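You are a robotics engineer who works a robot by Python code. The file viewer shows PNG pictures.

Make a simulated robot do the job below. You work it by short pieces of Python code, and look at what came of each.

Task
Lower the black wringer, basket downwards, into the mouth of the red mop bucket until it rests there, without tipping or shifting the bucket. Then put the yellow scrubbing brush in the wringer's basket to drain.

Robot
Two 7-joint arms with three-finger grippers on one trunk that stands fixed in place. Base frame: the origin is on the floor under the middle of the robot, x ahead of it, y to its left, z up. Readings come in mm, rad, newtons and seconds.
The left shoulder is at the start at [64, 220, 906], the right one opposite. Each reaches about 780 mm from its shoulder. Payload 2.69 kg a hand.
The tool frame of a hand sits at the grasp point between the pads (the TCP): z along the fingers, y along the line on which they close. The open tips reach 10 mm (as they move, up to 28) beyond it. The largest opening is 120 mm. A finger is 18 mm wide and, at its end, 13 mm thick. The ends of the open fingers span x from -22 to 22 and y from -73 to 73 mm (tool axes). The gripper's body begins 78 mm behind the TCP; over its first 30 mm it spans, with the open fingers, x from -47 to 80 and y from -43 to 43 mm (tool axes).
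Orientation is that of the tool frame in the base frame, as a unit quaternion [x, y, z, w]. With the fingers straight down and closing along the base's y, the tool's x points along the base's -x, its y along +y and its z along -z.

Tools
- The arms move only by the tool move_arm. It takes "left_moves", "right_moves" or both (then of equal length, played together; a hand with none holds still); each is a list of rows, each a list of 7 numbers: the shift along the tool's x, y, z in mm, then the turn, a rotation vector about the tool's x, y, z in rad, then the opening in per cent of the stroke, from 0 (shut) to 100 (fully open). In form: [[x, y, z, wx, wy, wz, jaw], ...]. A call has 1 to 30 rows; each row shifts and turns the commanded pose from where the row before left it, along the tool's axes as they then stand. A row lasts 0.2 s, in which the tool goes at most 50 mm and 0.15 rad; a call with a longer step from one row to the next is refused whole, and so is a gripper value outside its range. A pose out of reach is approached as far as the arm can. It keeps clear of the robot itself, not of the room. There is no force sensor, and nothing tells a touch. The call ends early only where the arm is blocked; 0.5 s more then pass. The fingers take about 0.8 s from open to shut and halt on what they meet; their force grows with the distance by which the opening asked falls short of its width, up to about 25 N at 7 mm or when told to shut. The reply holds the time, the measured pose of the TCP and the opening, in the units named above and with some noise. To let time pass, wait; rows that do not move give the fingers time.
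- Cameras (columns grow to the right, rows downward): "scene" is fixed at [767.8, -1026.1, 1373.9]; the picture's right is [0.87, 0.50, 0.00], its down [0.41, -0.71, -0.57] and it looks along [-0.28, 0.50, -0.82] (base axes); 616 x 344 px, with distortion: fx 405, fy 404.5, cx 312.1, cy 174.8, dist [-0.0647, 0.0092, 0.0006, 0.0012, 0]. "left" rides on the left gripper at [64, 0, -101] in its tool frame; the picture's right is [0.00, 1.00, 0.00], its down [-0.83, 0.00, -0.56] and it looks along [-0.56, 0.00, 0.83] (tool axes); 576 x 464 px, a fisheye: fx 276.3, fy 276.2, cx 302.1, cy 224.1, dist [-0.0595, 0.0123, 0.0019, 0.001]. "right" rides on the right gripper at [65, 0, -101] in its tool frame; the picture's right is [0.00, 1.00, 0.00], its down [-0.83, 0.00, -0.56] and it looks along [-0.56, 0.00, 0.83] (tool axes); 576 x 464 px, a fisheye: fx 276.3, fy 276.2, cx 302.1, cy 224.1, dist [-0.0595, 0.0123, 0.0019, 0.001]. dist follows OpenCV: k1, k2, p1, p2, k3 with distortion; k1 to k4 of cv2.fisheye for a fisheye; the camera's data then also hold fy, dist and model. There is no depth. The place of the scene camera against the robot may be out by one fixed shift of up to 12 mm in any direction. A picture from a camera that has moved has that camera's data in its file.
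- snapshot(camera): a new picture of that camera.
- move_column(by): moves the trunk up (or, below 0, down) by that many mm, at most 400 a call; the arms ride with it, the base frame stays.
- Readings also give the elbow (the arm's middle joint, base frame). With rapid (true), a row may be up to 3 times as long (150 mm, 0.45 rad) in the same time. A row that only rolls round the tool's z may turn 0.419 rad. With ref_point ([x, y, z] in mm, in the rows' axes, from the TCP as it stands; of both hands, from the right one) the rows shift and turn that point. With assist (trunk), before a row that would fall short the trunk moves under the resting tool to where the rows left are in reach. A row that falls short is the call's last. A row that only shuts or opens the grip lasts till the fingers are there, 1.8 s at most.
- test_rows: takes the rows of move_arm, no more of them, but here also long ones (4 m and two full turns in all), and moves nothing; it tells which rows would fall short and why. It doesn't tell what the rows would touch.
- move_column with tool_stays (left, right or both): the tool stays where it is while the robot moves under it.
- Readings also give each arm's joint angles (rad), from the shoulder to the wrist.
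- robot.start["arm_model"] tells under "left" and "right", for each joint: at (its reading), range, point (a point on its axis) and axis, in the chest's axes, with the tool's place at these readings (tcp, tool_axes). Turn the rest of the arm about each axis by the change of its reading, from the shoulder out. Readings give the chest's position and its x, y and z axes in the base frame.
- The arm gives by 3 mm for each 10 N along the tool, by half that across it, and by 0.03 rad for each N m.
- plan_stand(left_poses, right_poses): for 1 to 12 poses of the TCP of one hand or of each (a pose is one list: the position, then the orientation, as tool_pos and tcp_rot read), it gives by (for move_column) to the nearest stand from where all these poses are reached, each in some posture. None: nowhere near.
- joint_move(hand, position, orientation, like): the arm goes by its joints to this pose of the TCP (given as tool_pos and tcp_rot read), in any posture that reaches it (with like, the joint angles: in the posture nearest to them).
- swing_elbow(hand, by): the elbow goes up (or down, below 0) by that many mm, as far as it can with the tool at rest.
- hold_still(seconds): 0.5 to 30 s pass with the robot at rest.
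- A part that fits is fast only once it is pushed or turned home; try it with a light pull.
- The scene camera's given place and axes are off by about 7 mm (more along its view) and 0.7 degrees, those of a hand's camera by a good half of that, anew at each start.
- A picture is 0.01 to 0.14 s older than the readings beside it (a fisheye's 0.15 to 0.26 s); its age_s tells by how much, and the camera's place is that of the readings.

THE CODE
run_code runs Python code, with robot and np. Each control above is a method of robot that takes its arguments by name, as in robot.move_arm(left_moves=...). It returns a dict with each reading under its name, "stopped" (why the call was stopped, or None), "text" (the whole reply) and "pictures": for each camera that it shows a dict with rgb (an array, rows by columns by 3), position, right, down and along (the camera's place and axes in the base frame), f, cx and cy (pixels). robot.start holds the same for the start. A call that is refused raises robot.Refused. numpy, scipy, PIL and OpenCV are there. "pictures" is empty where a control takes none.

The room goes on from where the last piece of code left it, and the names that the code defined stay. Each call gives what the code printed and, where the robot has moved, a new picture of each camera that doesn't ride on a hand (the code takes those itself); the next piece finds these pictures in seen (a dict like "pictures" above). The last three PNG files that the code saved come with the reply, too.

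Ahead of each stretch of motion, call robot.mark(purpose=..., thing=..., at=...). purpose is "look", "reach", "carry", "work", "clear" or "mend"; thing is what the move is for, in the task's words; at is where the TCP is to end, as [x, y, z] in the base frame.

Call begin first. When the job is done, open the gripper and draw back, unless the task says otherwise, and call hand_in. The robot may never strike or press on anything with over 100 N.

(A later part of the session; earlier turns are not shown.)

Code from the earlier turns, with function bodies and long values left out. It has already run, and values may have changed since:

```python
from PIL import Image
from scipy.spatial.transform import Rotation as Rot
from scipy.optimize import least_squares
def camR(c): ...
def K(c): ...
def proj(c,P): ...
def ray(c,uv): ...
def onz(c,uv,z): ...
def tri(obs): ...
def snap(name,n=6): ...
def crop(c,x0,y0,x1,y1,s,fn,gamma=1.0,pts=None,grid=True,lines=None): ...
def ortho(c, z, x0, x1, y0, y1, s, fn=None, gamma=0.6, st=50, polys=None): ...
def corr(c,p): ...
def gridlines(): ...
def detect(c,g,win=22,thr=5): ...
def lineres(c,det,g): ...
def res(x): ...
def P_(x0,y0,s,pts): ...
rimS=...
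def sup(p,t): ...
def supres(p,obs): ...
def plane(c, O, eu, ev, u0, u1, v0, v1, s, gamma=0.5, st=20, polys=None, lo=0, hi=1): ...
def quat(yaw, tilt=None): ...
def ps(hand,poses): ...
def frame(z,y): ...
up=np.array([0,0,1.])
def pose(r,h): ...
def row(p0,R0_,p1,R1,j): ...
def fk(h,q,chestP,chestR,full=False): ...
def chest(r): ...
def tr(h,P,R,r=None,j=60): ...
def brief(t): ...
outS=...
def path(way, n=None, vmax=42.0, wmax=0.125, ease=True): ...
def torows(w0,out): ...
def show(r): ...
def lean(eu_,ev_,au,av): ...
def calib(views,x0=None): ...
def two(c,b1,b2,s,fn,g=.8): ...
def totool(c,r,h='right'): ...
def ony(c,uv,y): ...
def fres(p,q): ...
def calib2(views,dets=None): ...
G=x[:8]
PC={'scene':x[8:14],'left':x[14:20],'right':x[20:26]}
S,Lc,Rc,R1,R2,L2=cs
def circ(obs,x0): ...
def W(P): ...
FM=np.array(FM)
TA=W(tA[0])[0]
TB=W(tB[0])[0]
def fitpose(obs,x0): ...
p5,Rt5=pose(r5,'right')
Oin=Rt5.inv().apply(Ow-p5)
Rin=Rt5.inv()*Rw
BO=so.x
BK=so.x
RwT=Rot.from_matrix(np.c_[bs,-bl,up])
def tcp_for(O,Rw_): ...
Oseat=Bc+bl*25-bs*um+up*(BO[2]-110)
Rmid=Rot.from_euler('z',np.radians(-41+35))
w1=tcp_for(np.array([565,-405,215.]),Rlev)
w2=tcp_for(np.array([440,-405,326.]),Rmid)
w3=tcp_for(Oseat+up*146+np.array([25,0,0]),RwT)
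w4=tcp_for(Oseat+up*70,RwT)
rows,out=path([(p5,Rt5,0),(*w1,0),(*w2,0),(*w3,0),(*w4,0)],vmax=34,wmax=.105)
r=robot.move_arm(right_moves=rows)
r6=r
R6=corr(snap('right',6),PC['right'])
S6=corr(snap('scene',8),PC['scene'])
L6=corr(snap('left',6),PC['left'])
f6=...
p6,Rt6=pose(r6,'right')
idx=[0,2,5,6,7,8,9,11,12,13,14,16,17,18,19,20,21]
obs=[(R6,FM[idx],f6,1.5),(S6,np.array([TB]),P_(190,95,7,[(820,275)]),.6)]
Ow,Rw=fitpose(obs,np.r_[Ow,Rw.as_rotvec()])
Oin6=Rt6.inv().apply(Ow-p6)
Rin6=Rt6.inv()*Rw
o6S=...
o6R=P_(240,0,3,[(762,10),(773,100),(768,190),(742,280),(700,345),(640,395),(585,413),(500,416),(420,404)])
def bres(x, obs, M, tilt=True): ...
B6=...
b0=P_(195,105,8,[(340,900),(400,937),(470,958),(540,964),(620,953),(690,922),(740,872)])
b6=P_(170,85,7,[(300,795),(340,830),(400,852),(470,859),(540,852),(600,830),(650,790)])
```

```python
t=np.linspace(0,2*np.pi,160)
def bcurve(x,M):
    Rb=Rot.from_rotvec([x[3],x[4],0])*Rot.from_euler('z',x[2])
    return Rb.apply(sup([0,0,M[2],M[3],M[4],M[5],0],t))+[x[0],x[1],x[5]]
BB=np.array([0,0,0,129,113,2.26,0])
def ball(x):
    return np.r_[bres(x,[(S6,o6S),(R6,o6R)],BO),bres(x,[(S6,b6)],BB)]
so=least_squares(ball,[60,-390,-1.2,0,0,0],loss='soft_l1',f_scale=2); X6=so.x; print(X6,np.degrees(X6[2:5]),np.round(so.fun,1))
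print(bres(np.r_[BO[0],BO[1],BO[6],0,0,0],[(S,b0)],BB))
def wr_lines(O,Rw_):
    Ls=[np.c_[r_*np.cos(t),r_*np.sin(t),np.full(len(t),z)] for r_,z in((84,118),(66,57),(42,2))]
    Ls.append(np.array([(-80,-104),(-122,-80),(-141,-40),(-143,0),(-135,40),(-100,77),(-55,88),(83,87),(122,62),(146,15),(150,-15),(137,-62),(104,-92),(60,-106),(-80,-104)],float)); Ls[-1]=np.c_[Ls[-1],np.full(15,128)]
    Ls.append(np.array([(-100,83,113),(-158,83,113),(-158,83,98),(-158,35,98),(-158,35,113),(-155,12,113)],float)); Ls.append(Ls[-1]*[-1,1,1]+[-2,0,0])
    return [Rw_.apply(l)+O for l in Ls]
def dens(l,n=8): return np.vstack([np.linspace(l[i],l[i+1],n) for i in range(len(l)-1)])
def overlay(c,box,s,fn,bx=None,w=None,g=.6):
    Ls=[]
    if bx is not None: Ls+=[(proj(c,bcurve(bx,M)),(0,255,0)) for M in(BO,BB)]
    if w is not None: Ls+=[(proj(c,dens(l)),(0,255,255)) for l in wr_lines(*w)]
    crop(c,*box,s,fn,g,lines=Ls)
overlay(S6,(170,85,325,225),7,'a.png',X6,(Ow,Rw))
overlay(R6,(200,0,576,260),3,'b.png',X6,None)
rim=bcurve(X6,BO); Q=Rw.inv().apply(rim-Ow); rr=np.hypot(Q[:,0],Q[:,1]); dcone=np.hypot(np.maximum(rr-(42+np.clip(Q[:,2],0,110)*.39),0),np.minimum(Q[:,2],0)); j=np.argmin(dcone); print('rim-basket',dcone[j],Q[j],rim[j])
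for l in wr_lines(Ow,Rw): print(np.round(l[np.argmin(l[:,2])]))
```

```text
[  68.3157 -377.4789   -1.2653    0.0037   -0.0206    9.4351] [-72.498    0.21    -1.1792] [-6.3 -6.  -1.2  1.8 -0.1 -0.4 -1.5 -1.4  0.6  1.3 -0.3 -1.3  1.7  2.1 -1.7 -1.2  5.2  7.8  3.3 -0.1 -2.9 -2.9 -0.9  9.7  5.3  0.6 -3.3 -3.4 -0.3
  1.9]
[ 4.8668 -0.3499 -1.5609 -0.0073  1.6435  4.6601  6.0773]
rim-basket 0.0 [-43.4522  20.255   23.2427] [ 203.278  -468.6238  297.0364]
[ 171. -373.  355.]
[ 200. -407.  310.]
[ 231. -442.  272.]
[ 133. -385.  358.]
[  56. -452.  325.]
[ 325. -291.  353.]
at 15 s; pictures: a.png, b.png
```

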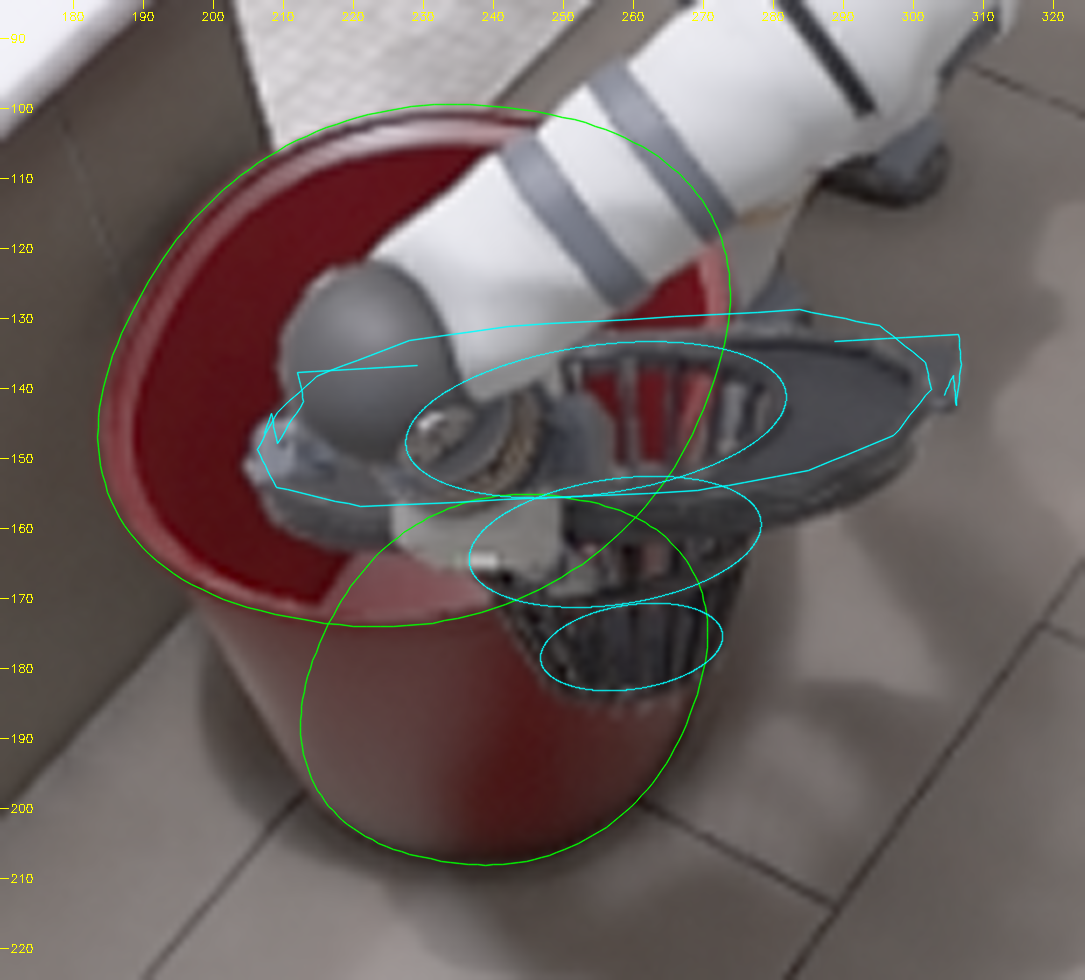

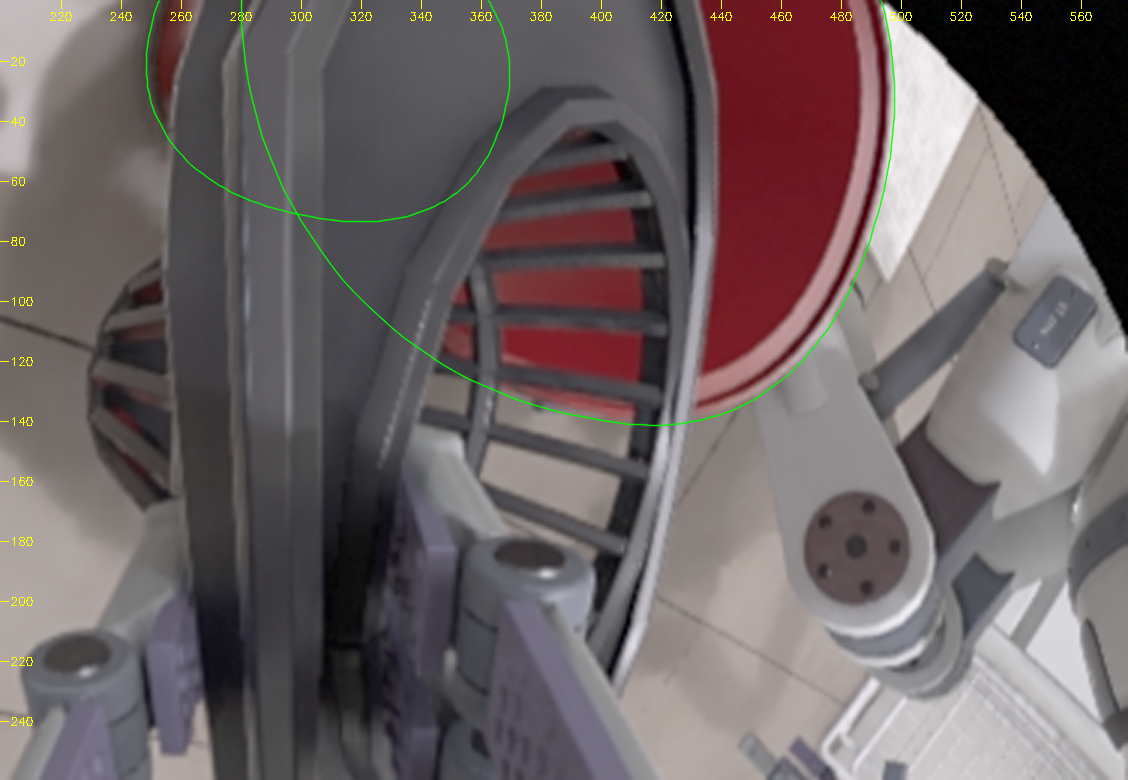

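```python
i6S=P_(170,85,7,[(500,147),(420,144),(330,163),(250,205),(185,275),(145,350),(130,420),(140,490),(180,550),(250,590),(320,603),(440,607),(705,300),(700,250)])
i6R=P_(240,0,3,[(728,10),(741,100),(737,190),(715,260),(670,320),(620,358),(585,375)])
for y0 in(-.6,-1,-1.4,-1.8):
  for tilt in(False,True):
    def f(x): 
        return np.r_[bres(x,[(S6,o6S),(R6,o6R)],BO,tilt),bres(x,[(S6,i6S),(R6,i6R)],BK,tilt)]
    so=least_squares(f,[60,-370,y0,0,0,0][:6 if tilt else 3],loss='soft_l1',f_scale=2); print(round(so.cost,1),so.x,np.degrees(so.x[2:5]))
print(np.round(so.fun,1))
print('pivot now',onz(R6,[(378,135.5)],250),'pivot start',tri([(S,(300.3,154.7)),(Rc,(314,138)),(Lc,(138.5,102))]))
x_,cs_=None,None
d=detect(R6,G,win=20,thr=4); print(len(d),np.round(lineres(R6,d,G),1))
```

```text
243.8 [  57.4549 -371.2668   -1.3546] [-77.6125]
113.3 [  70.9728 -375.9172   -1.2243    0.0105   -0.0339    9.1361] [-70.1497   0.602   -1.944 ]
243.8 [  57.4549 -371.2668   -1.3546] [-77.6126]
113.3 [  70.9727 -375.9172   -1.2243    0.0105   -0.0339    9.136 ] [-70.1499   0.602   -1.944 ]
243.8 [  57.4549 -371.2668   -1.3546] [-77.6125]
113.3 [  70.9727 -375.9172   -1.2243    0.0105   -0.0339    9.136 ] [-70.1498   0.602   -1.944 ]
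243.8 [  57.4549 -371.2668   -1.3546] [-77.6125]
113.3 [  70.9727 -375.9172   -1.2243    0.0105   -0.0339    9.136 ] [-70.1499   0.602   -1.944 ]
[-6.5 -5.4 -0.9  1.7 -0.3  0.2 -0.8 -1.4 -0.3  0.2 -0.3 -0.7  4.   3.8 -0.3  0.1  5.8  6.9  2.6  0.2 -2.  -1.9 -0.5 -4.3 -3.  -1.   2.1  2.6  3.
  1.2 -0.1  0.1  0.3 -1.3  0.5  2.   4.7 -5.3 -3.4  4.9  4.8 -2.1 -3.7 -2.2]
pivot now [[ 213.1236 -310.6349  250.    ]] pivot start (array([ 308.3944, -304.3996,  260.6687]), [2.1, 2.3, 0.3])
62 [ 5.3  5.8  5.3  5.1  4.7  4.3  4.2  4.1  4.   0.6  0.1 -0.4 -0.8 -1.3  5.4  5.3  5.3  5.   5.1  5.1  5.1  5.1  4.9  5.1  7.   7.4  7.1  6.8  7.5
  6.4  6.8  7.5  7.5  8.9  2.6  4.9  6.6  8.1  5.2  5.2  5.3  5.1  3.3  3.3  3.3  3.4  3.5  3.6  3.6  3.8  3.5  4.   9.4  4.2  4.2  4.2  4.3  4.3
  4.1  4.6  4.2  4.2]
at 15 s; pictures: none, as the robot has not moved
```

```python
def refine(c,win=20,sp=1.5,sr=.003):
    for w in(win,10):
        d=detect(c,G,win=w,thr=4)
        def f(p):
            cc=corr(c,p); e=lineres(cc,d,G); P=onz(cc,np.array([k[3] for k in d]),0); D=np.linalg.norm(P-cc['position'],axis=1)
            e=e/(D*D/cc['position'][2]/cc['f']*.6)
            return np.r_[np.sign(e)*np.sqrt(2*(np.sqrt(1+e*e)-1)),p[:3]/sp,p[3:]/sr]
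        if len(d)<8: return c
        so=least_squares(f,np.zeros(6),x_scale=[1,1,1,.001,.001,.001]); break
    print('refine',len(d),so.x); return corr(c,so.x)
R6b=refine(R6)
ims=[ortho(c,285,-140,380,-600,-170,1.4) for c in (S,S6,R6b)]
Image.fromarray(np.hstack(ims)).save('a.png')
ims=[ortho(c,0,-200,380,-600,-100,1.2) for c in (S,S6,R6b)]
Image.fromarray(np.hstack(ims)).save('b.png')
```

```text
refine 62 [ 0.4413 -2.061  -1.8817 -0.0025  0.0037 -0.0032]
at 15 s; pictures: a.png, b.png
```

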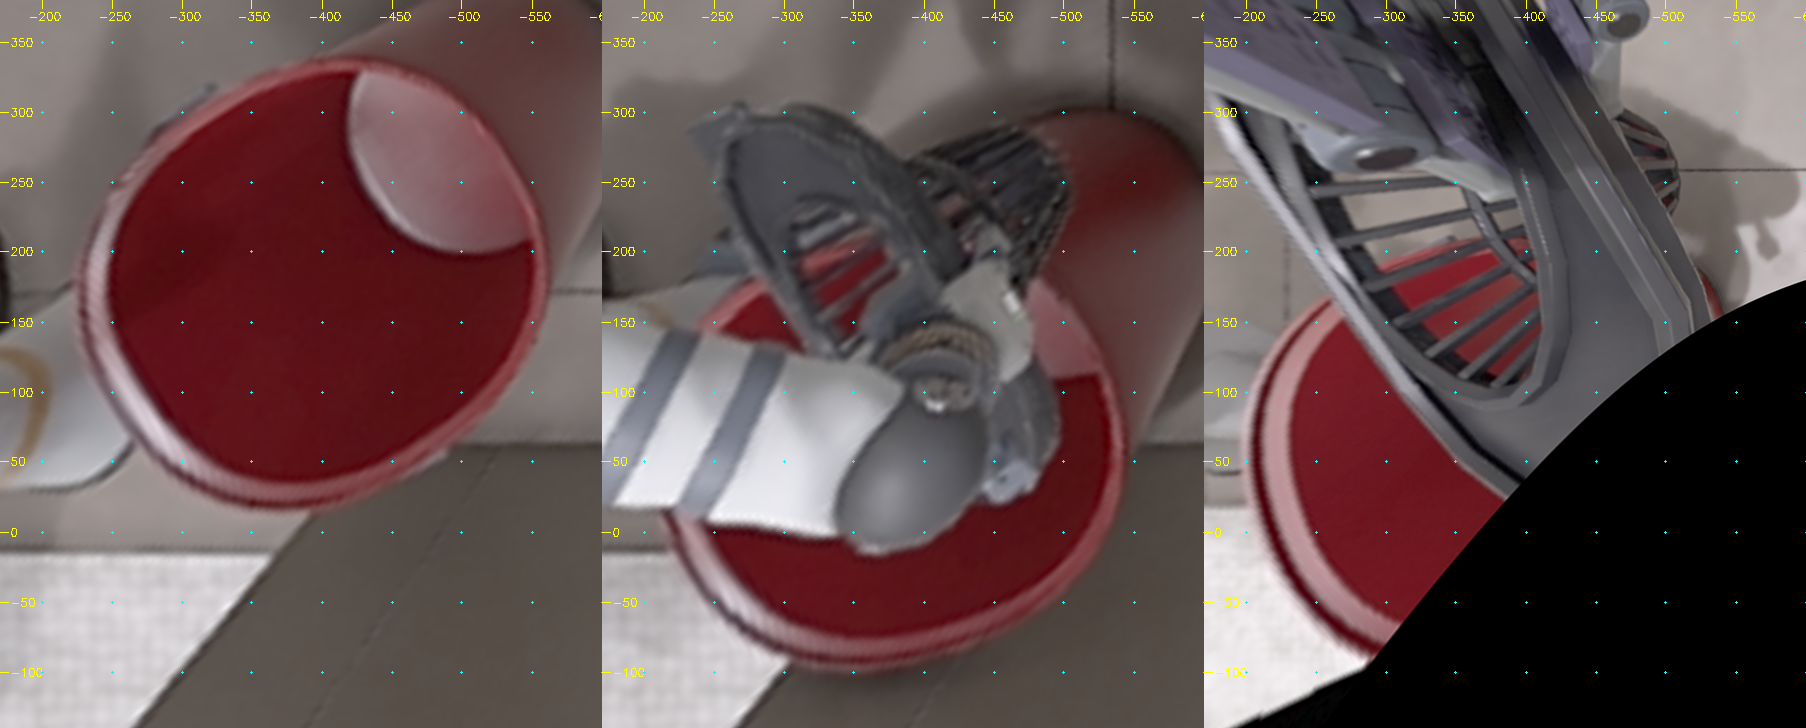

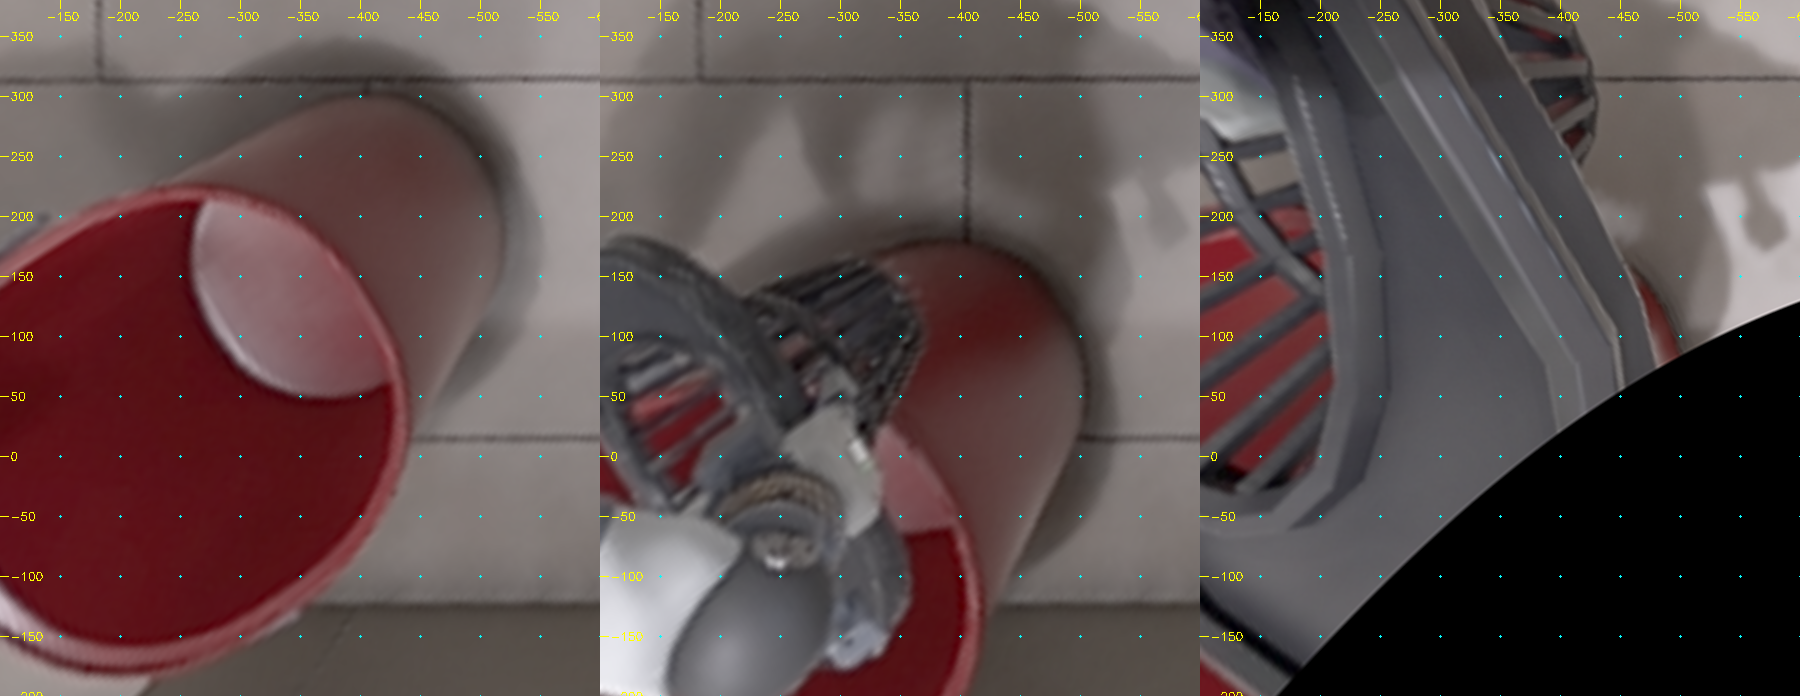

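```python
print('knee',ony(R6b,[(485,182)],-129))
Oin,Rin=Oin6,Rin6
def Rwr(roll,yaw,pitch=0): return Rot.from_euler('xyz',np.radians([roll,pitch,yaw]))
def far_grasp(O,Rw_,av=21,au=5,depth=8):
    # thumb inside the basket, two fingers outside: tool y along +v
    u_,v_=Rw_.apply([1,0,0]),Rw_.apply([0,1,0])
    R=lean(u_,v_,au,-av); return O+Rw_.apply([0,84,113])+R.as_matrix()[:,2]*depth,R
for O in ([480,-270],[500,-260],[500,-230],[510,-280]):
    for yaw in(-15,-30,-45):
        O_=np.array(O+[0.]); Rw_=Rwr(0,yaw)
        a=tr('right',*tcp_for(O_,Rw_),r6); b=tr('right',*far_grasp(O_,Rw_),r6)
        print(O,yaw,a[:110].replace('right hand would fall short: row 1 (row 1:',''),'|',b[:110].replace('right hand would fall short: row 1 (row 1:',''))
```

```text
knee [[ 162.8923 -129.      337.6696]]
[480, -270] -15 every row is in reach | every row is in reach
[480, -270] -30 every row is in reach |  the arm would meet the robot's body; short by 128.0 mm and 0.332 ra
[480, -270] -45 every row is in reach |  the arm would meet the robot's body; short by 148.0 mm and 0.436 ra
[500, -260] -15 every row is in reach | every row is in reach
[500, -260] -30 every row is in reach |  the arm would meet the robot's body; short by 151.0 mm and 0.384 ra
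[500, -260] -45 every row is in reach |  the arm would meet the robot's body; short by 165.0 mm and 0.471 ra
[500, -230] -15 every row is in reach | every row is in reach
[500, -230] -30 every row is in reach |  the arm would meet the robot's body; short by 163.0 mm and 0.401 ra
[500, -230] -45 every row is in reach |  the arm would meet the robot's body; short by 181.0 mm and 0.506 ra
[510, -280] -15  the arm is stretched; short by 16.0 mm and 0.035 rad; no clear post |  the arm would meet the robot's body; short by 112.0 mm and 0.244 ra
[510, -280] -30 every row is in reach |  the arm would meet the robot's body; short by 142.0 mm and 0.367 ra
[510, -280] -45 every row is in reach |  the arm would meet the robot's body; short by 155.0 mm and 0.454 ra
at 15 s; pictures: scene
```

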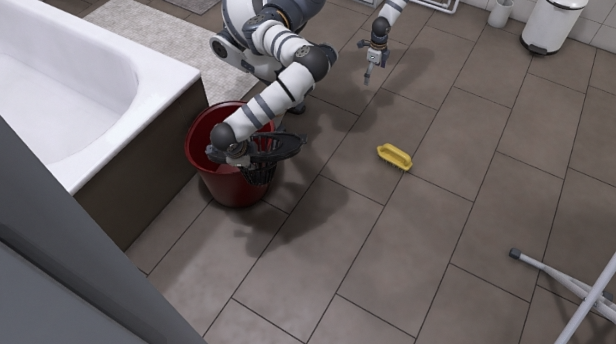

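```python
Ofl=np.array([490,-255,0.]); Rfl=Rwr(0,-17)
def way_tcp(P,Rw_): return (np.array(P,float),Rw_*Rin.inv(),0)
way=[(p6,Rt6,0),way_tcp([310,-500,452],Rwr(-25,27,-4)),way_tcp([420,-455,440],Rwr(-16,8,-2)),way_tcp([460,-370,300],Rwr(-5,-12)),(*tcp_for(Ofl+up*45,Rfl),0)]
rows,out=path(way,vmax=34,wmax=.10)
rim=bcurve(np.r_[B6,0,0,0],BO)
for P,R,j in out:
    O=P+R.apply(Oin); pts=np.vstack([dens(l,3) for l in wr_lines(O,R*Rin)])
    dd=np.linalg.norm(pts[:,None]-rim[None],axis=2).min()
    print(np.round(P),np.round(O),np.round(np.degrees((R*Rin).as_euler('xyz')),1),round(dd),'knee',round(np.linalg.norm(pts-[163,-90,338],axis=1).min()))
print(len(rows),robot.test_rows(right_moves=rows+[row(*out[-1][:2],*tcp_for(Ofl,Rfl),0)])['text'])
```

```text
[ 273. -502.  438.] [ 271. -469.  300.] [-26.4  -4.8  29.7] 32 knee 253
[ 302. -501.  451.] [ 298. -466.  313.] [-25.3  -4.2  27.6] 57 knee 270
[ 332. -496.  452.] [ 328. -457.  315.] [-23.3  -3.9  23.5] 76 knee 279
[ 365. -486.  449.] [ 362. -442.  314.] [-21.   -3.5  18.7] 90 knee 276
[ 396. -472.  446.] [ 393. -423.  312.] [-18.7  -2.9  13.8] 85 knee 268
[ 417. -458.  441.] [ 417. -404.  310.] [-16.4  -2.2   9. ] 97 knee 246
[ 429. -443.  431.] [ 432. -384.  302.] [-14.3  -1.9   5. ] 109 knee 228
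[ 440. -426.  410.] [ 445. -363.  283.] [-12.2  -1.8   1.2] 116 knee 211
[ 449. -408.  382.] [ 458. -340.  257.] [-10.2  -1.4  -2.5] 121 knee 199
[ 455. -390.  349.] [ 468. -319.  227.] [-8.1 -1.  -6.2] 132 knee 195
[ 459. -376.  317.] [ 476. -302.  197.] [-6.1 -0.4 -9.9] 138 knee 199
[ 460. -366.  288.] [ 480. -289.  170.] [ -4.5  -0.  -12.5] 140 knee 207
[ 461. -357.  258.] [ 483. -279.  142.] [ -3.5  -0.  -13.5] 143 knee 217
[ 461. -350.  228.] [ 485. -269.  113.] [ -2.4  -0.1 -14.6] 151 knee 230
[ 461. -344.  197.] [ 487. -262.   83.] [ -1.3  -0.  -15.7] 164 knee 247
[ 461. -340.  171.] [ 489. -257.   59.] [ -0.5  -0.  -16.5] 179 knee 263
[ 461. -339.  156.] [ 490. -255.   45.] [  0.   0. -17.] 188 knee 272
17 every row is in reach
at 15 s; pictures: scene
```

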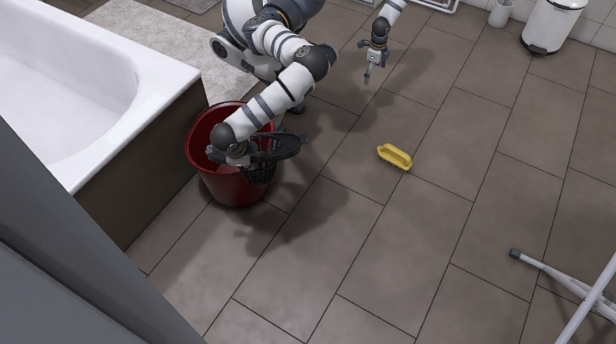

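```python
way=[(p6,Rt6,0),way_tcp([310,-500,455],Rwr(-26,27,-4)),way_tcp([420,-455,445],Rwr(-24,8,-2)),way_tcp([462,-375,300],Rwr(-16,-12)),(*tcp_for(Ofl+up*50,Rfl),0)]
rows,out=path(way,vmax=34,wmax=.10)
print(robot.test_rows(right_moves=rows)['text'])
robot.mark(purpose='mend',thing='black wringer',at=[float(v) for v in way[-1][0]])
r=robot.move_arm(right_moves=rows); show(r); r7=r; print(way[-1][0],way[-1][1].as_quat())
R7=corr(snap('right',6),PC['right'])
S7=corr(snap('scene',8),PC['scene']); crop(S7,170,85,400,255,5,'b.png',.6)
crop(R7,200,0,500,345,3,'c.png',.55,grid=False)
L7=corr(snap('left',6),PC['left']); crop(L7,0,130,160,340,5,'a.png',.6)
```

```text
every row is in reach
time_s: 19.6
left_tool_pos: [340.1, 209.9, 256.4]
left_tcp_rot: [0.0, 1.0, 0.0, 0.0]
left_finger_gap: 119.8
left_joint angles: [2.712, 0.644, 0.442, 2.381, 0.963, 0.771, -1.292]
left_elbow: [364.7, 384.1, 685.2]
right_tool_pos: [461.7, -337.6, 161.1]
right_tcp_rot: [0.155, 0.891, 0.42, 0.076]
right_finger_gap: 17.8
right_joint angles: [2.028, 0.337, -0.586, 1.066, 1.785, -1.517, -1.354]
right_elbow: [371.4, -331.1, 513.1]
right joints allow a turn about the tool's z of: [4.363, -1.745]
trunk travel left (down, up): [1.0, 438.0]
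chest position: [116.6, 0.4, 647.4]
chest axes: [[0.6745, 0.0, -0.7383], [0.0, 1.0, 0.0], [0.7383, 0.0, 0.6745]]
stopped None
[ 461.4317 -338.8577  161.0993] [0.1539 0.8921 0.4177 0.0772]
at 20 s; pictures: scene, b.png, c.png, a.png
```

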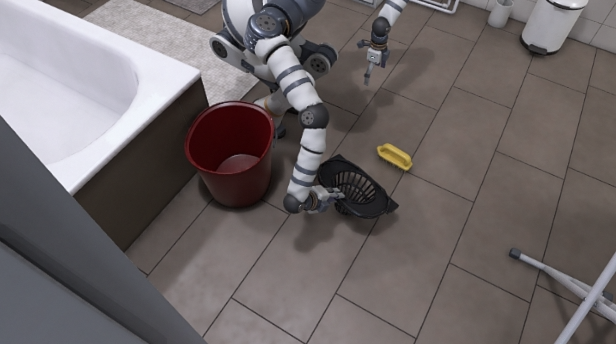

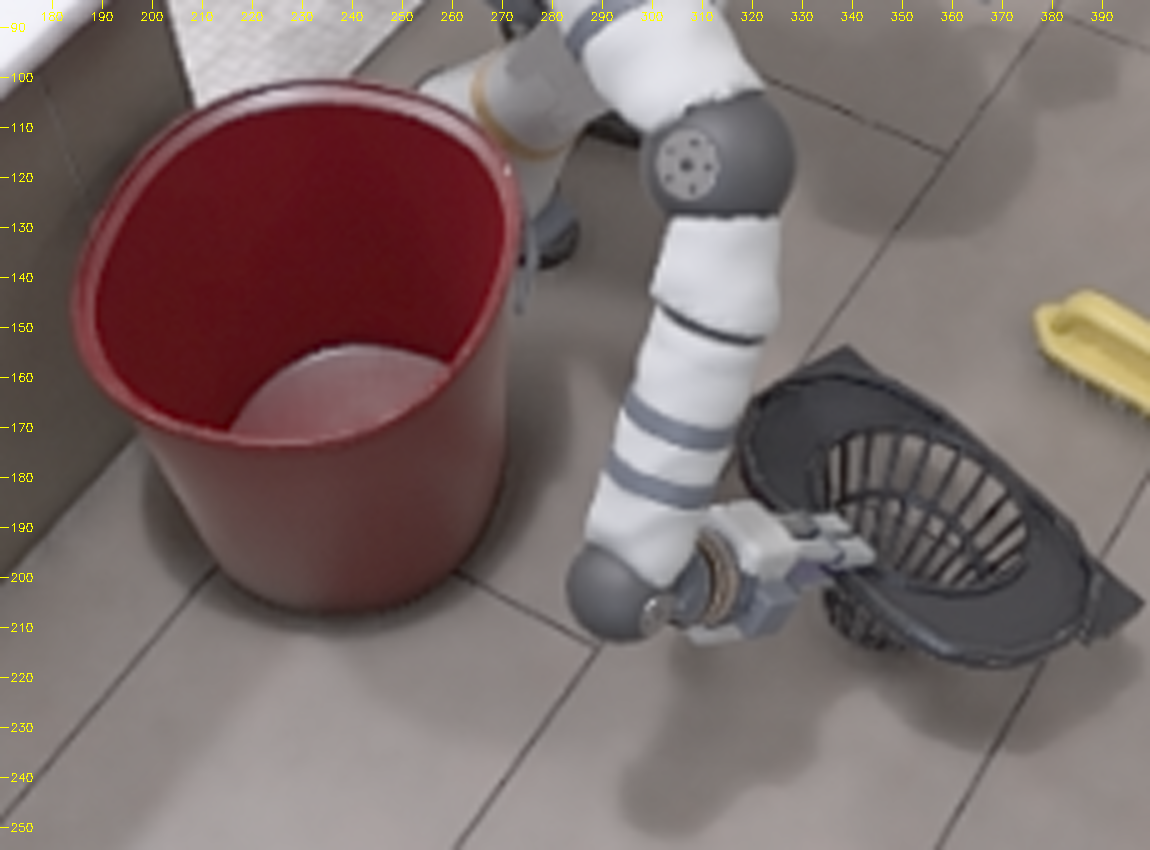

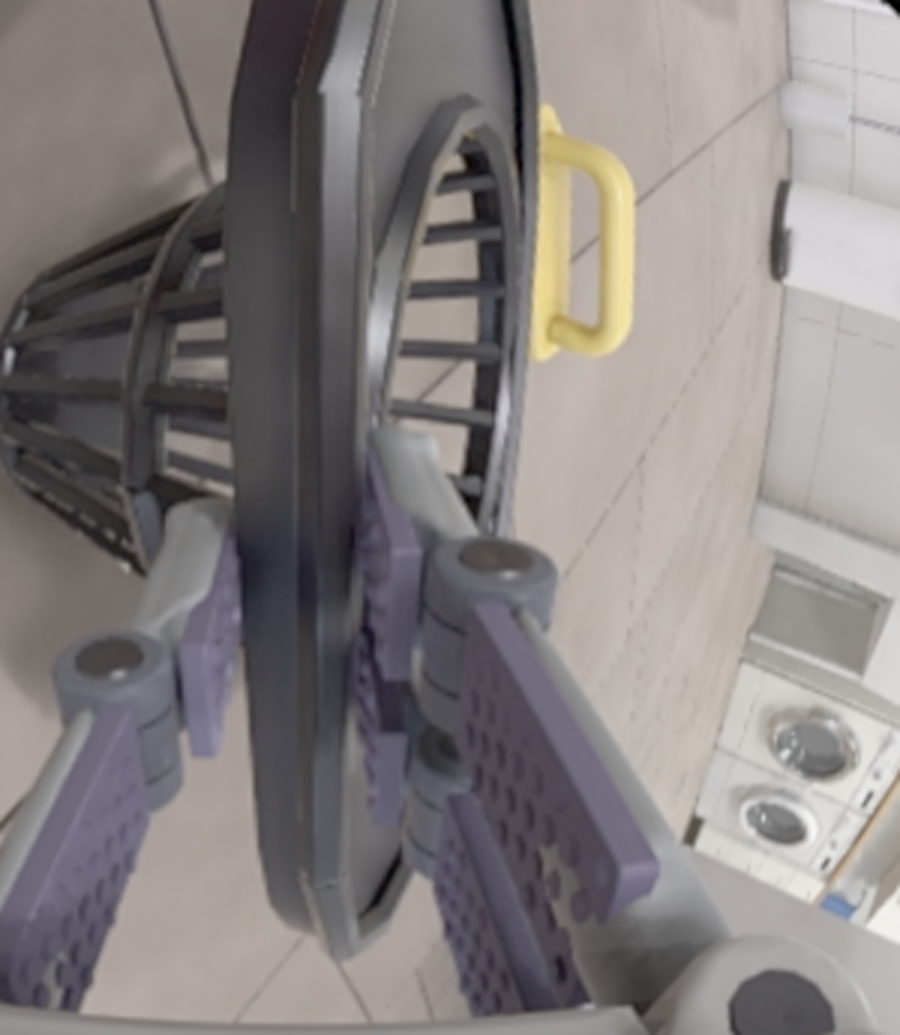

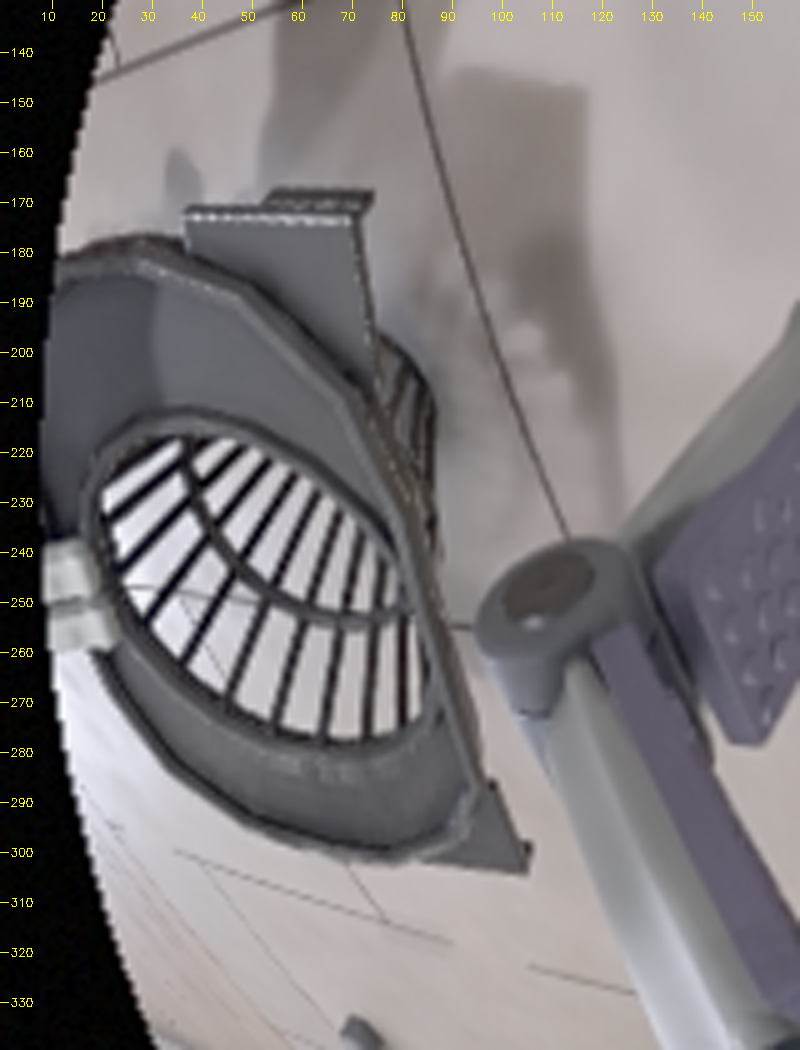

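```python
sA,sB=P_(170,85,5,[(847,345),(1143,602)]); lA,lB,lAi=P_(0,130,5,[(352,222),(527,873),(186,218)])
print(tri([(S7,sA),(L7,lA)]),tri([(S7,sB),(L7,lB)]))
p7,Rt7=pose(r7,'right')
ringL=P_(0,130,5,[(95,490),(130,435),(190,420),(260,437),(330,480),(390,540),(420,720),(370,750),(300,748),(220,725),(150,665),(105,580)])
ringS=P_(170,85,5,[(822,470),(850,432),(900,427),(960,450),(1010,495),(1032,545),(1015,585),(965,597),(905,587)])
ringR=P_(200,0,3,[(385,330),(405,240),(435,150),(468,112),(500,150),(512,250),(512,360),(498,470)])
def fitpose2(pobs,robs,x0):
    def f(x):
        Rw=Rot.from_rotvec(x[3:]); rr=[((proj(c,Rw.apply(M)+x[:3])-uv)/s).ravel() for c,M,uv,s in pobs]
        for c,(rad,z),uv,s in robs:
            tt=np.linspace(0,2*np.pi,721); cu=proj(c,Rw.apply(np.c_[rad*np.cos(tt),rad*np.sin(tt),np.full(721,z)])+x[:3])
            D=np.linalg.norm(uv[:,None]-cu[None,:-1],axis=2); j=D.argmin(1); tg=cu[j+1]-cu[j]; tg/=np.linalg.norm(tg,axis=1)[:,None]
            e=uv-cu[j]; rr.append((e[:,0]*tg[:,1]-e[:,1]*tg[:,0])/s)
        return np.concatenate(rr)
    so=least_squares(f,x0,loss='soft_l1',x_scale=[1,1,1,.01,.01,.01]); print('res',np.round(so.fun,1)); return so.x[:3],Rot.from_rotvec(so.x[3:])
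Ow,Rw=fitpose2([(S7,np.array([TA,TB]),np.array([sA,sB]),.6),(L7,np.array([TA,TB]),np.array([lA,lB]),1.2)],
   [(L7,(84,118),ringL,1.5),(S7,(84,118),ringS,.8),(R7,(84,118),ringR,2)],np.r_[480,-285,20,Rwr(-18,-17).as_rotvec()])
print(Ow,np.degrees(Rw.as_euler('xyz')))
Oin7=Rt7.inv().apply(Ow-p7); Rin7=Rt7.inv()*Rw
print('TCP in wringer',Rw.inv().apply(p7-Ow),'f in wringer',Rin7.inv().apply([0,0,1]))
for l in wr_lines(Ow,Rw): print(np.round(l[np.argmin(l[:,2])]))
overlay(S7,(300,135,410,230),9,'a.png',None,(Ow,Rw)); overlay(R7,(170,0,450,345),3,'b.png',None,(Ow,Rw)); overlay(L7,(0,130,160,340),5,'c.png',None,(Ow,Rw))
```

```text
(array([ 369.4272, -119.278 ,  101.0043]), [1.0, 1.0]) (array([ 665.9808, -209.6776,   93.3406]), [1.3, 1.3])
res [ 0.3 -0.6  1.1  1.2 -0.3 -0.9 -0.2 -0.2  0.8 -0.  -0.5 -0.6 -0.6 -0.5  0.9  0.8  0.8 -0.5 -0.2  0.9  1.2  0.2  0.8  2.   2.3  0.2 -1.7 -0.8 -0.9
  0.4  0.3 -0.  -0.4 -0.5 -0.6 -1.4 -1.6]
[ 482.493  -272.9875   15.5418] [-18.0952   2.1227 -17.4051]
TCP in wringer [  -5.9047 -109.6899  117.1648] f in wringer [ 0.0602  0.9298 -0.363 ]
[ 529. -166.  101.]
[ 514. -199.   49.]
[ 499. -236.    4.]
[ 602. -182.  107.]
[ 367. -122.   89.]
[ 666. -216.   77.]
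at 20 s; pictures: a.png, b.png, c.png
```

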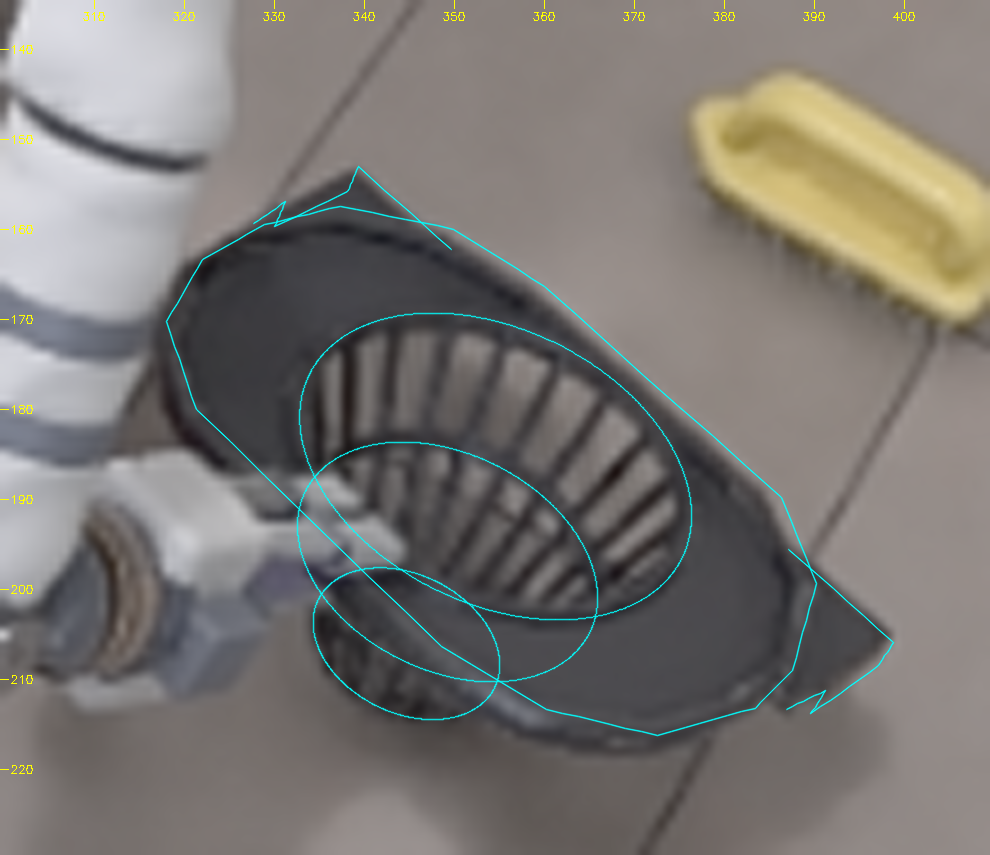

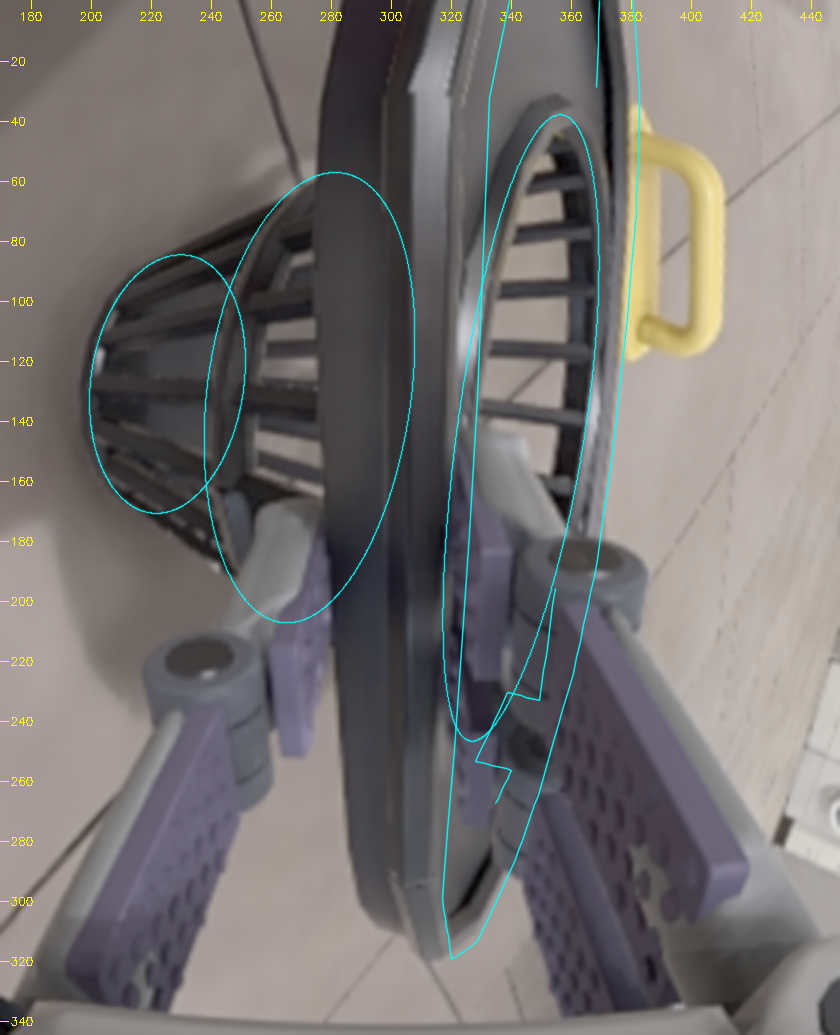

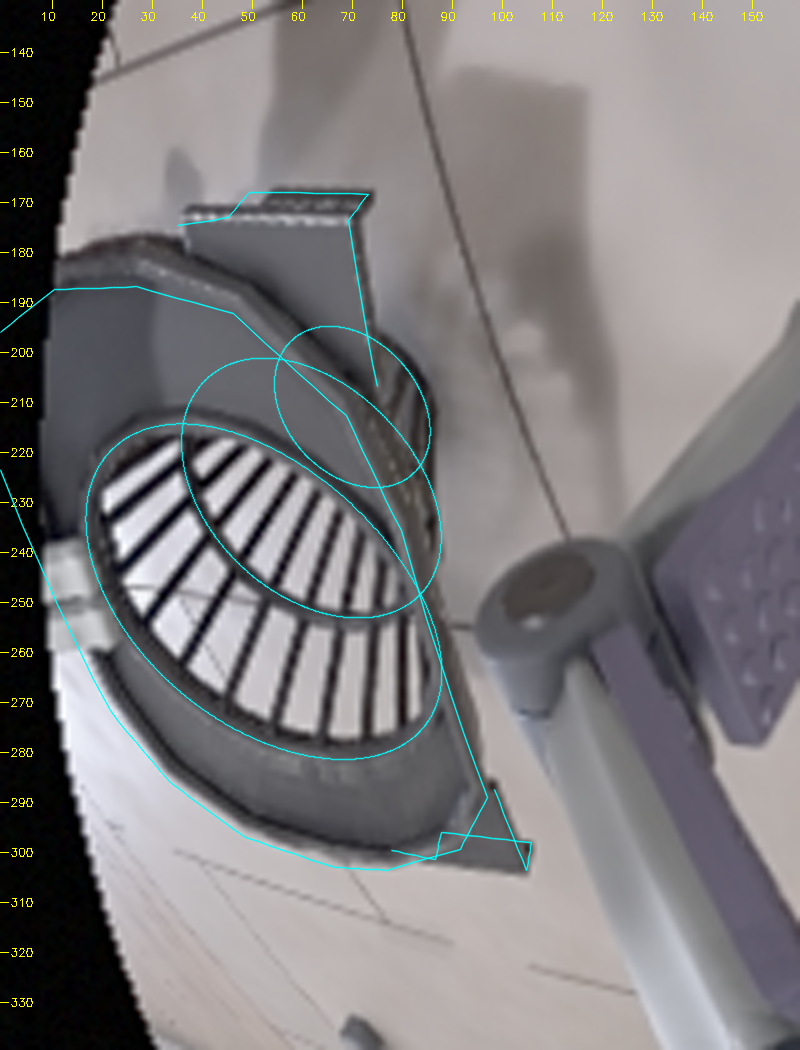

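```python
Rup=Rwr(0,-17.4); u7,v7=Rup.apply([1,0,0]),Rup.apply([0,1,0])
C=Ow+Rw.apply([0,42,0]); C[2]=0
Ofl=C-42*v7; print(Ofl)
Pdn=Ofl+Rup.apply([-3,-110,119]); Rdn=Rot.from_rotvec(u7*np.radians(8))*Rt7
Pmid=(p7+Pdn)/2-v7*3+up*1; Rmid=Rot.from_rotvec(u7*np.radians(5))*Rt7
fdn=Rdn.as_matrix()[:,2]
outs=[(p7+(Pmid-p7)*.4,Rot.from_rotvec(u7*np.radians(2))*Rt7,0),(Pmid,Rmid,0),((Pmid+Pdn)/2,Rot.from_rotvec(u7*np.radians(6.5))*Rt7,18),(Pdn,Rdn,24),(Pdn,Rdn,38)]
rows=torows((p7,Rt7),outs); print(np.round(rows,2))
print(robot.test_rows(right_moves=rows+torows((Pdn,Rdn),[(Pdn-fdn*25+up*5,Rdn,40),(Pdn-fdn*45+up*25,Rdn,40)]))['text'])
crop(S7,175,90,290,215,8,'a.png',.6)
```

```text
[ 481.4142 -274.8262    0.    ]
[[  0.2  -12.58  -2.67  -0.03   0.     0.     0.  ]
 [  0.28 -18.72  -4.65  -0.05   0.     0.     0.  ]
 [  0.34 -14.51  -1.65  -0.03   0.     0.    18.  ]
 [  0.33 -14.46  -2.03  -0.03   0.     0.    24.  ]
 [  0.     0.     0.     0.     0.     0.    38.  ]]
right hand would fall short: row 4 (row 4: the arm is stretched; short by 13.0 mm and 0.017 rad; another posture of the arm reaches the last pose; with assist the robot looks for a place from which the rows are in reach)
at 20 s; pictures: scene, a.png
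```

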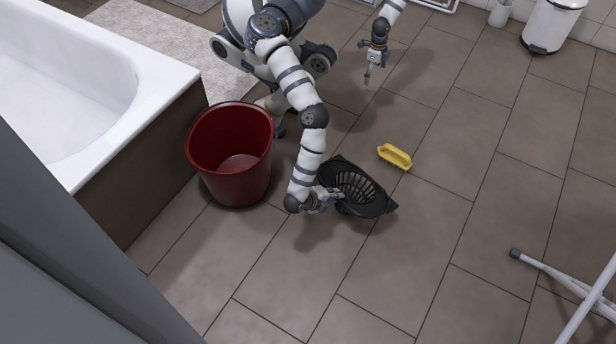

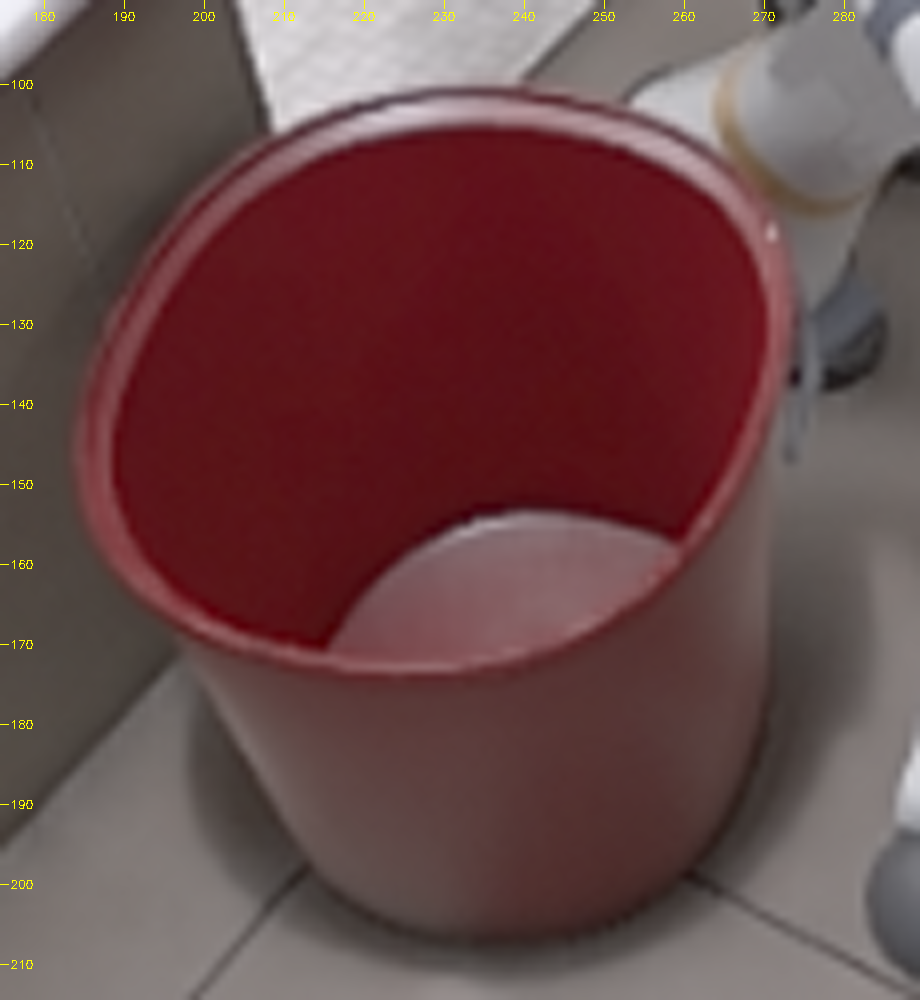

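```python
Pdn=Ofl+Rup.apply([-3,-108,120]); Rdn=Rt7; fdn=Rdn.as_matrix()[:,2]
def arc(a): return p7+(Pdn-p7)*a-v7*4*a*(1-a)*2.5
outs=[(arc(.2),Rt7,0),(arc(.42),Rt7,17),(arc(.64),Rt7,22),(arc(.85),Rt7,26),(Pdn,Rt7,30),(Pdn,Rt7,30)]
rows=torows((p7,Rt7),outs); print(np.round(rows,2))
print(robot.test_rows(right_moves=rows+torows((Pdn,Rdn),[(Pdn-fdn*10+up*5,Rdn,55),(Pdn-fdn*20+up*35,Rdn,55)]))['text'])
o7=P_(175,90,8,[(470,86),(380,95),(280,127),(200,180),(135,265),(92,360),(75,450),(88,530),(140,598),(220,645),(320,670),(410,677),(500,667),(590,635),(670,580),(735,505),(778,410),(797,310),(785,225),(735,155),(650,112),(560,92)])
i7=P_(175,90,8,[(480,127),(400,131),(310,158),(230,212),(170,290),(128,380),(113,460),(130,535),(185,600),(260,637),(340,656),(430,663),(510,652),(590,620),(660,570),(720,490),(757,400),(769,310),(752,240),(705,188),(630,150),(555,131)])
so=least_squares(lambda x:np.r_[bres(x,[(S7,o7)],BO,False),bres(x,[(S7,i7)],BK,False)],B6); B7=so.x; print(B7,np.degrees(B7[2]),np.round(so.fun,1))
so=least_squares(lambda x:np.r_[bres(x,[(S,outS)],BO,False),bres(x,[(S,rimS)],BK,False)],[BO[0],BO[1],BO[6]]); B0=so.x; print(B0,np.degrees(B0[2]),np.round(so.fun,1))
pv7=onz(S7,P_(175,90,8,[(790,458)]),260.7)[0]; pv0=onz(S,P_(195,105,8,[(847,400)]),260.7)[0]
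for pv,B in((pv0,B0),(pv7,B7)): print(pv,np.degrees(np.arctan2(pv[1]-B[1],pv[0]-B[0])),np.hypot(pv[1]-B[1],pv[0]-B[0]))
```

```text
[[  0.2  -12.74  -2.54   0.     0.     0.     0.  ]
 [  0.26 -13.42  -2.08   0.     0.     0.    17.  ]
 [  0.3  -12.81  -1.33   0.     0.     0.    22.  ]
 [  0.33 -11.65  -0.58   0.     0.     0.    26.  ]
 [  0.26  -7.98   0.     0.     0.     0.    30.  ]
 [  0.     0.     0.     0.     0.     0.    30.  ]]
every row is in reach
[  59.2097 -374.168    -1.2358] -70.80756093257533 [-1.9 -0.7  3.2  5.4  3.4  1.9  1.4  1.8  0.2 -0.6 -1.1 -1.4 -0.9 -0.2  0.3  1.4  1.3  1.4  3.3  3.9  0.6 -1.  -3.4 -1.6  0.7  1.4  0.3  0.2  0.8
  0.8  0.5 -0.1  0.1  0.7  1.1  1.   1.5  0.9  1.2  1.6  2.7  0.8 -1.4 -1.2]
[ 176.8534 -392.4462   -1.0237] -58.65603034347956 [-2.4 -3.3 -0.6  1.4  1.1  1.4 -0.5 -0.7  0.9  0.2 -0.1 -0.  -0.9 -1.7 -1.1 -0.2 -1.5 -1.5  1.2 -0.1 -3.1 -3.5 -2.3  0.8  1.   1.3  0.1 -1.8 -3.5
 -2.9 -1.5  0.4  0.6  0.1 -2.1 -2.2 -0.5  0.6  2.1  3.2  2.4 -1.1]
[ 307.4517 -305.6393  260.7   ] 33.61145165498069 156.8162968865098
[ 208.3767 -325.4454  260.7   ] 18.088665637467596 156.92247912287294
at 20 s; pictures: scene
```

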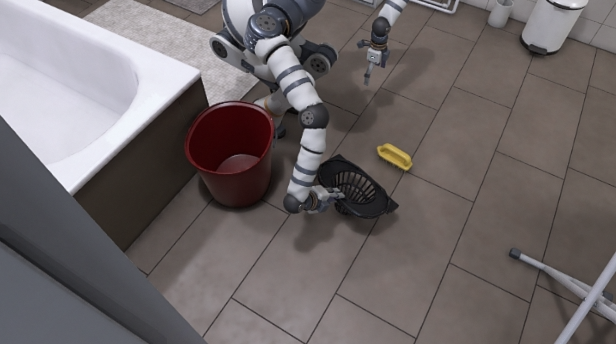

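```python
robot.mark(purpose='mend',thing='black wringer',at=[float(v) for v in Pdn])
r=robot.move_arm(right_moves=rows); show(r); r8=r
R8=corr(snap('right',6),PC['right'])
S8=corr(snap('scene',8),PC['scene']); crop(S8,280,135,410,235,8,'b.png',.6)
crop(R8,170,0,470,345,3,'c.png',.55,grid=False)
L8=corr(snap('left',6),PC['left']); crop(L8,0,130,160,340,5,'a.png',.6)
```

```text
time_s: 21.0
left_tool_pos: [340.1, 210.0, 256.5]
left_tcp_rot: [0.0, 1.0, -0.001, 0.0]
left_finger_gap: 119.8
left_joint angles: [2.712, 0.644, 0.442, 2.381, 0.962, 0.771, -1.292]
left_elbow: [364.7, 384.1, 685.2]
right_tool_pos: [446.6, -377.4, 123.3]
right_tcp_rot: [0.156, 0.891, 0.421, 0.073]
right_finger_gap: 36.1
right_joint angles: [1.749, 0.49, -0.508, 0.6, 1.796, -1.504, -1.182]
right_elbow: [314.9, -370.7, 459.1]
right joints allow a turn about the tool's z of: [4.189, -1.745]
trunk travel left (down, up): [1.0, 438.0]
chest position: [116.5, 0.5, 647.4]
chest axes: [[0.6746, 0.0, -0.7382], [-0.0001, 1.0, -0.0001], [0.7382, 0.0001, 0.6746]]
stopped None
at 21 s; pictures: scene, b.png, c.png, a.png
```

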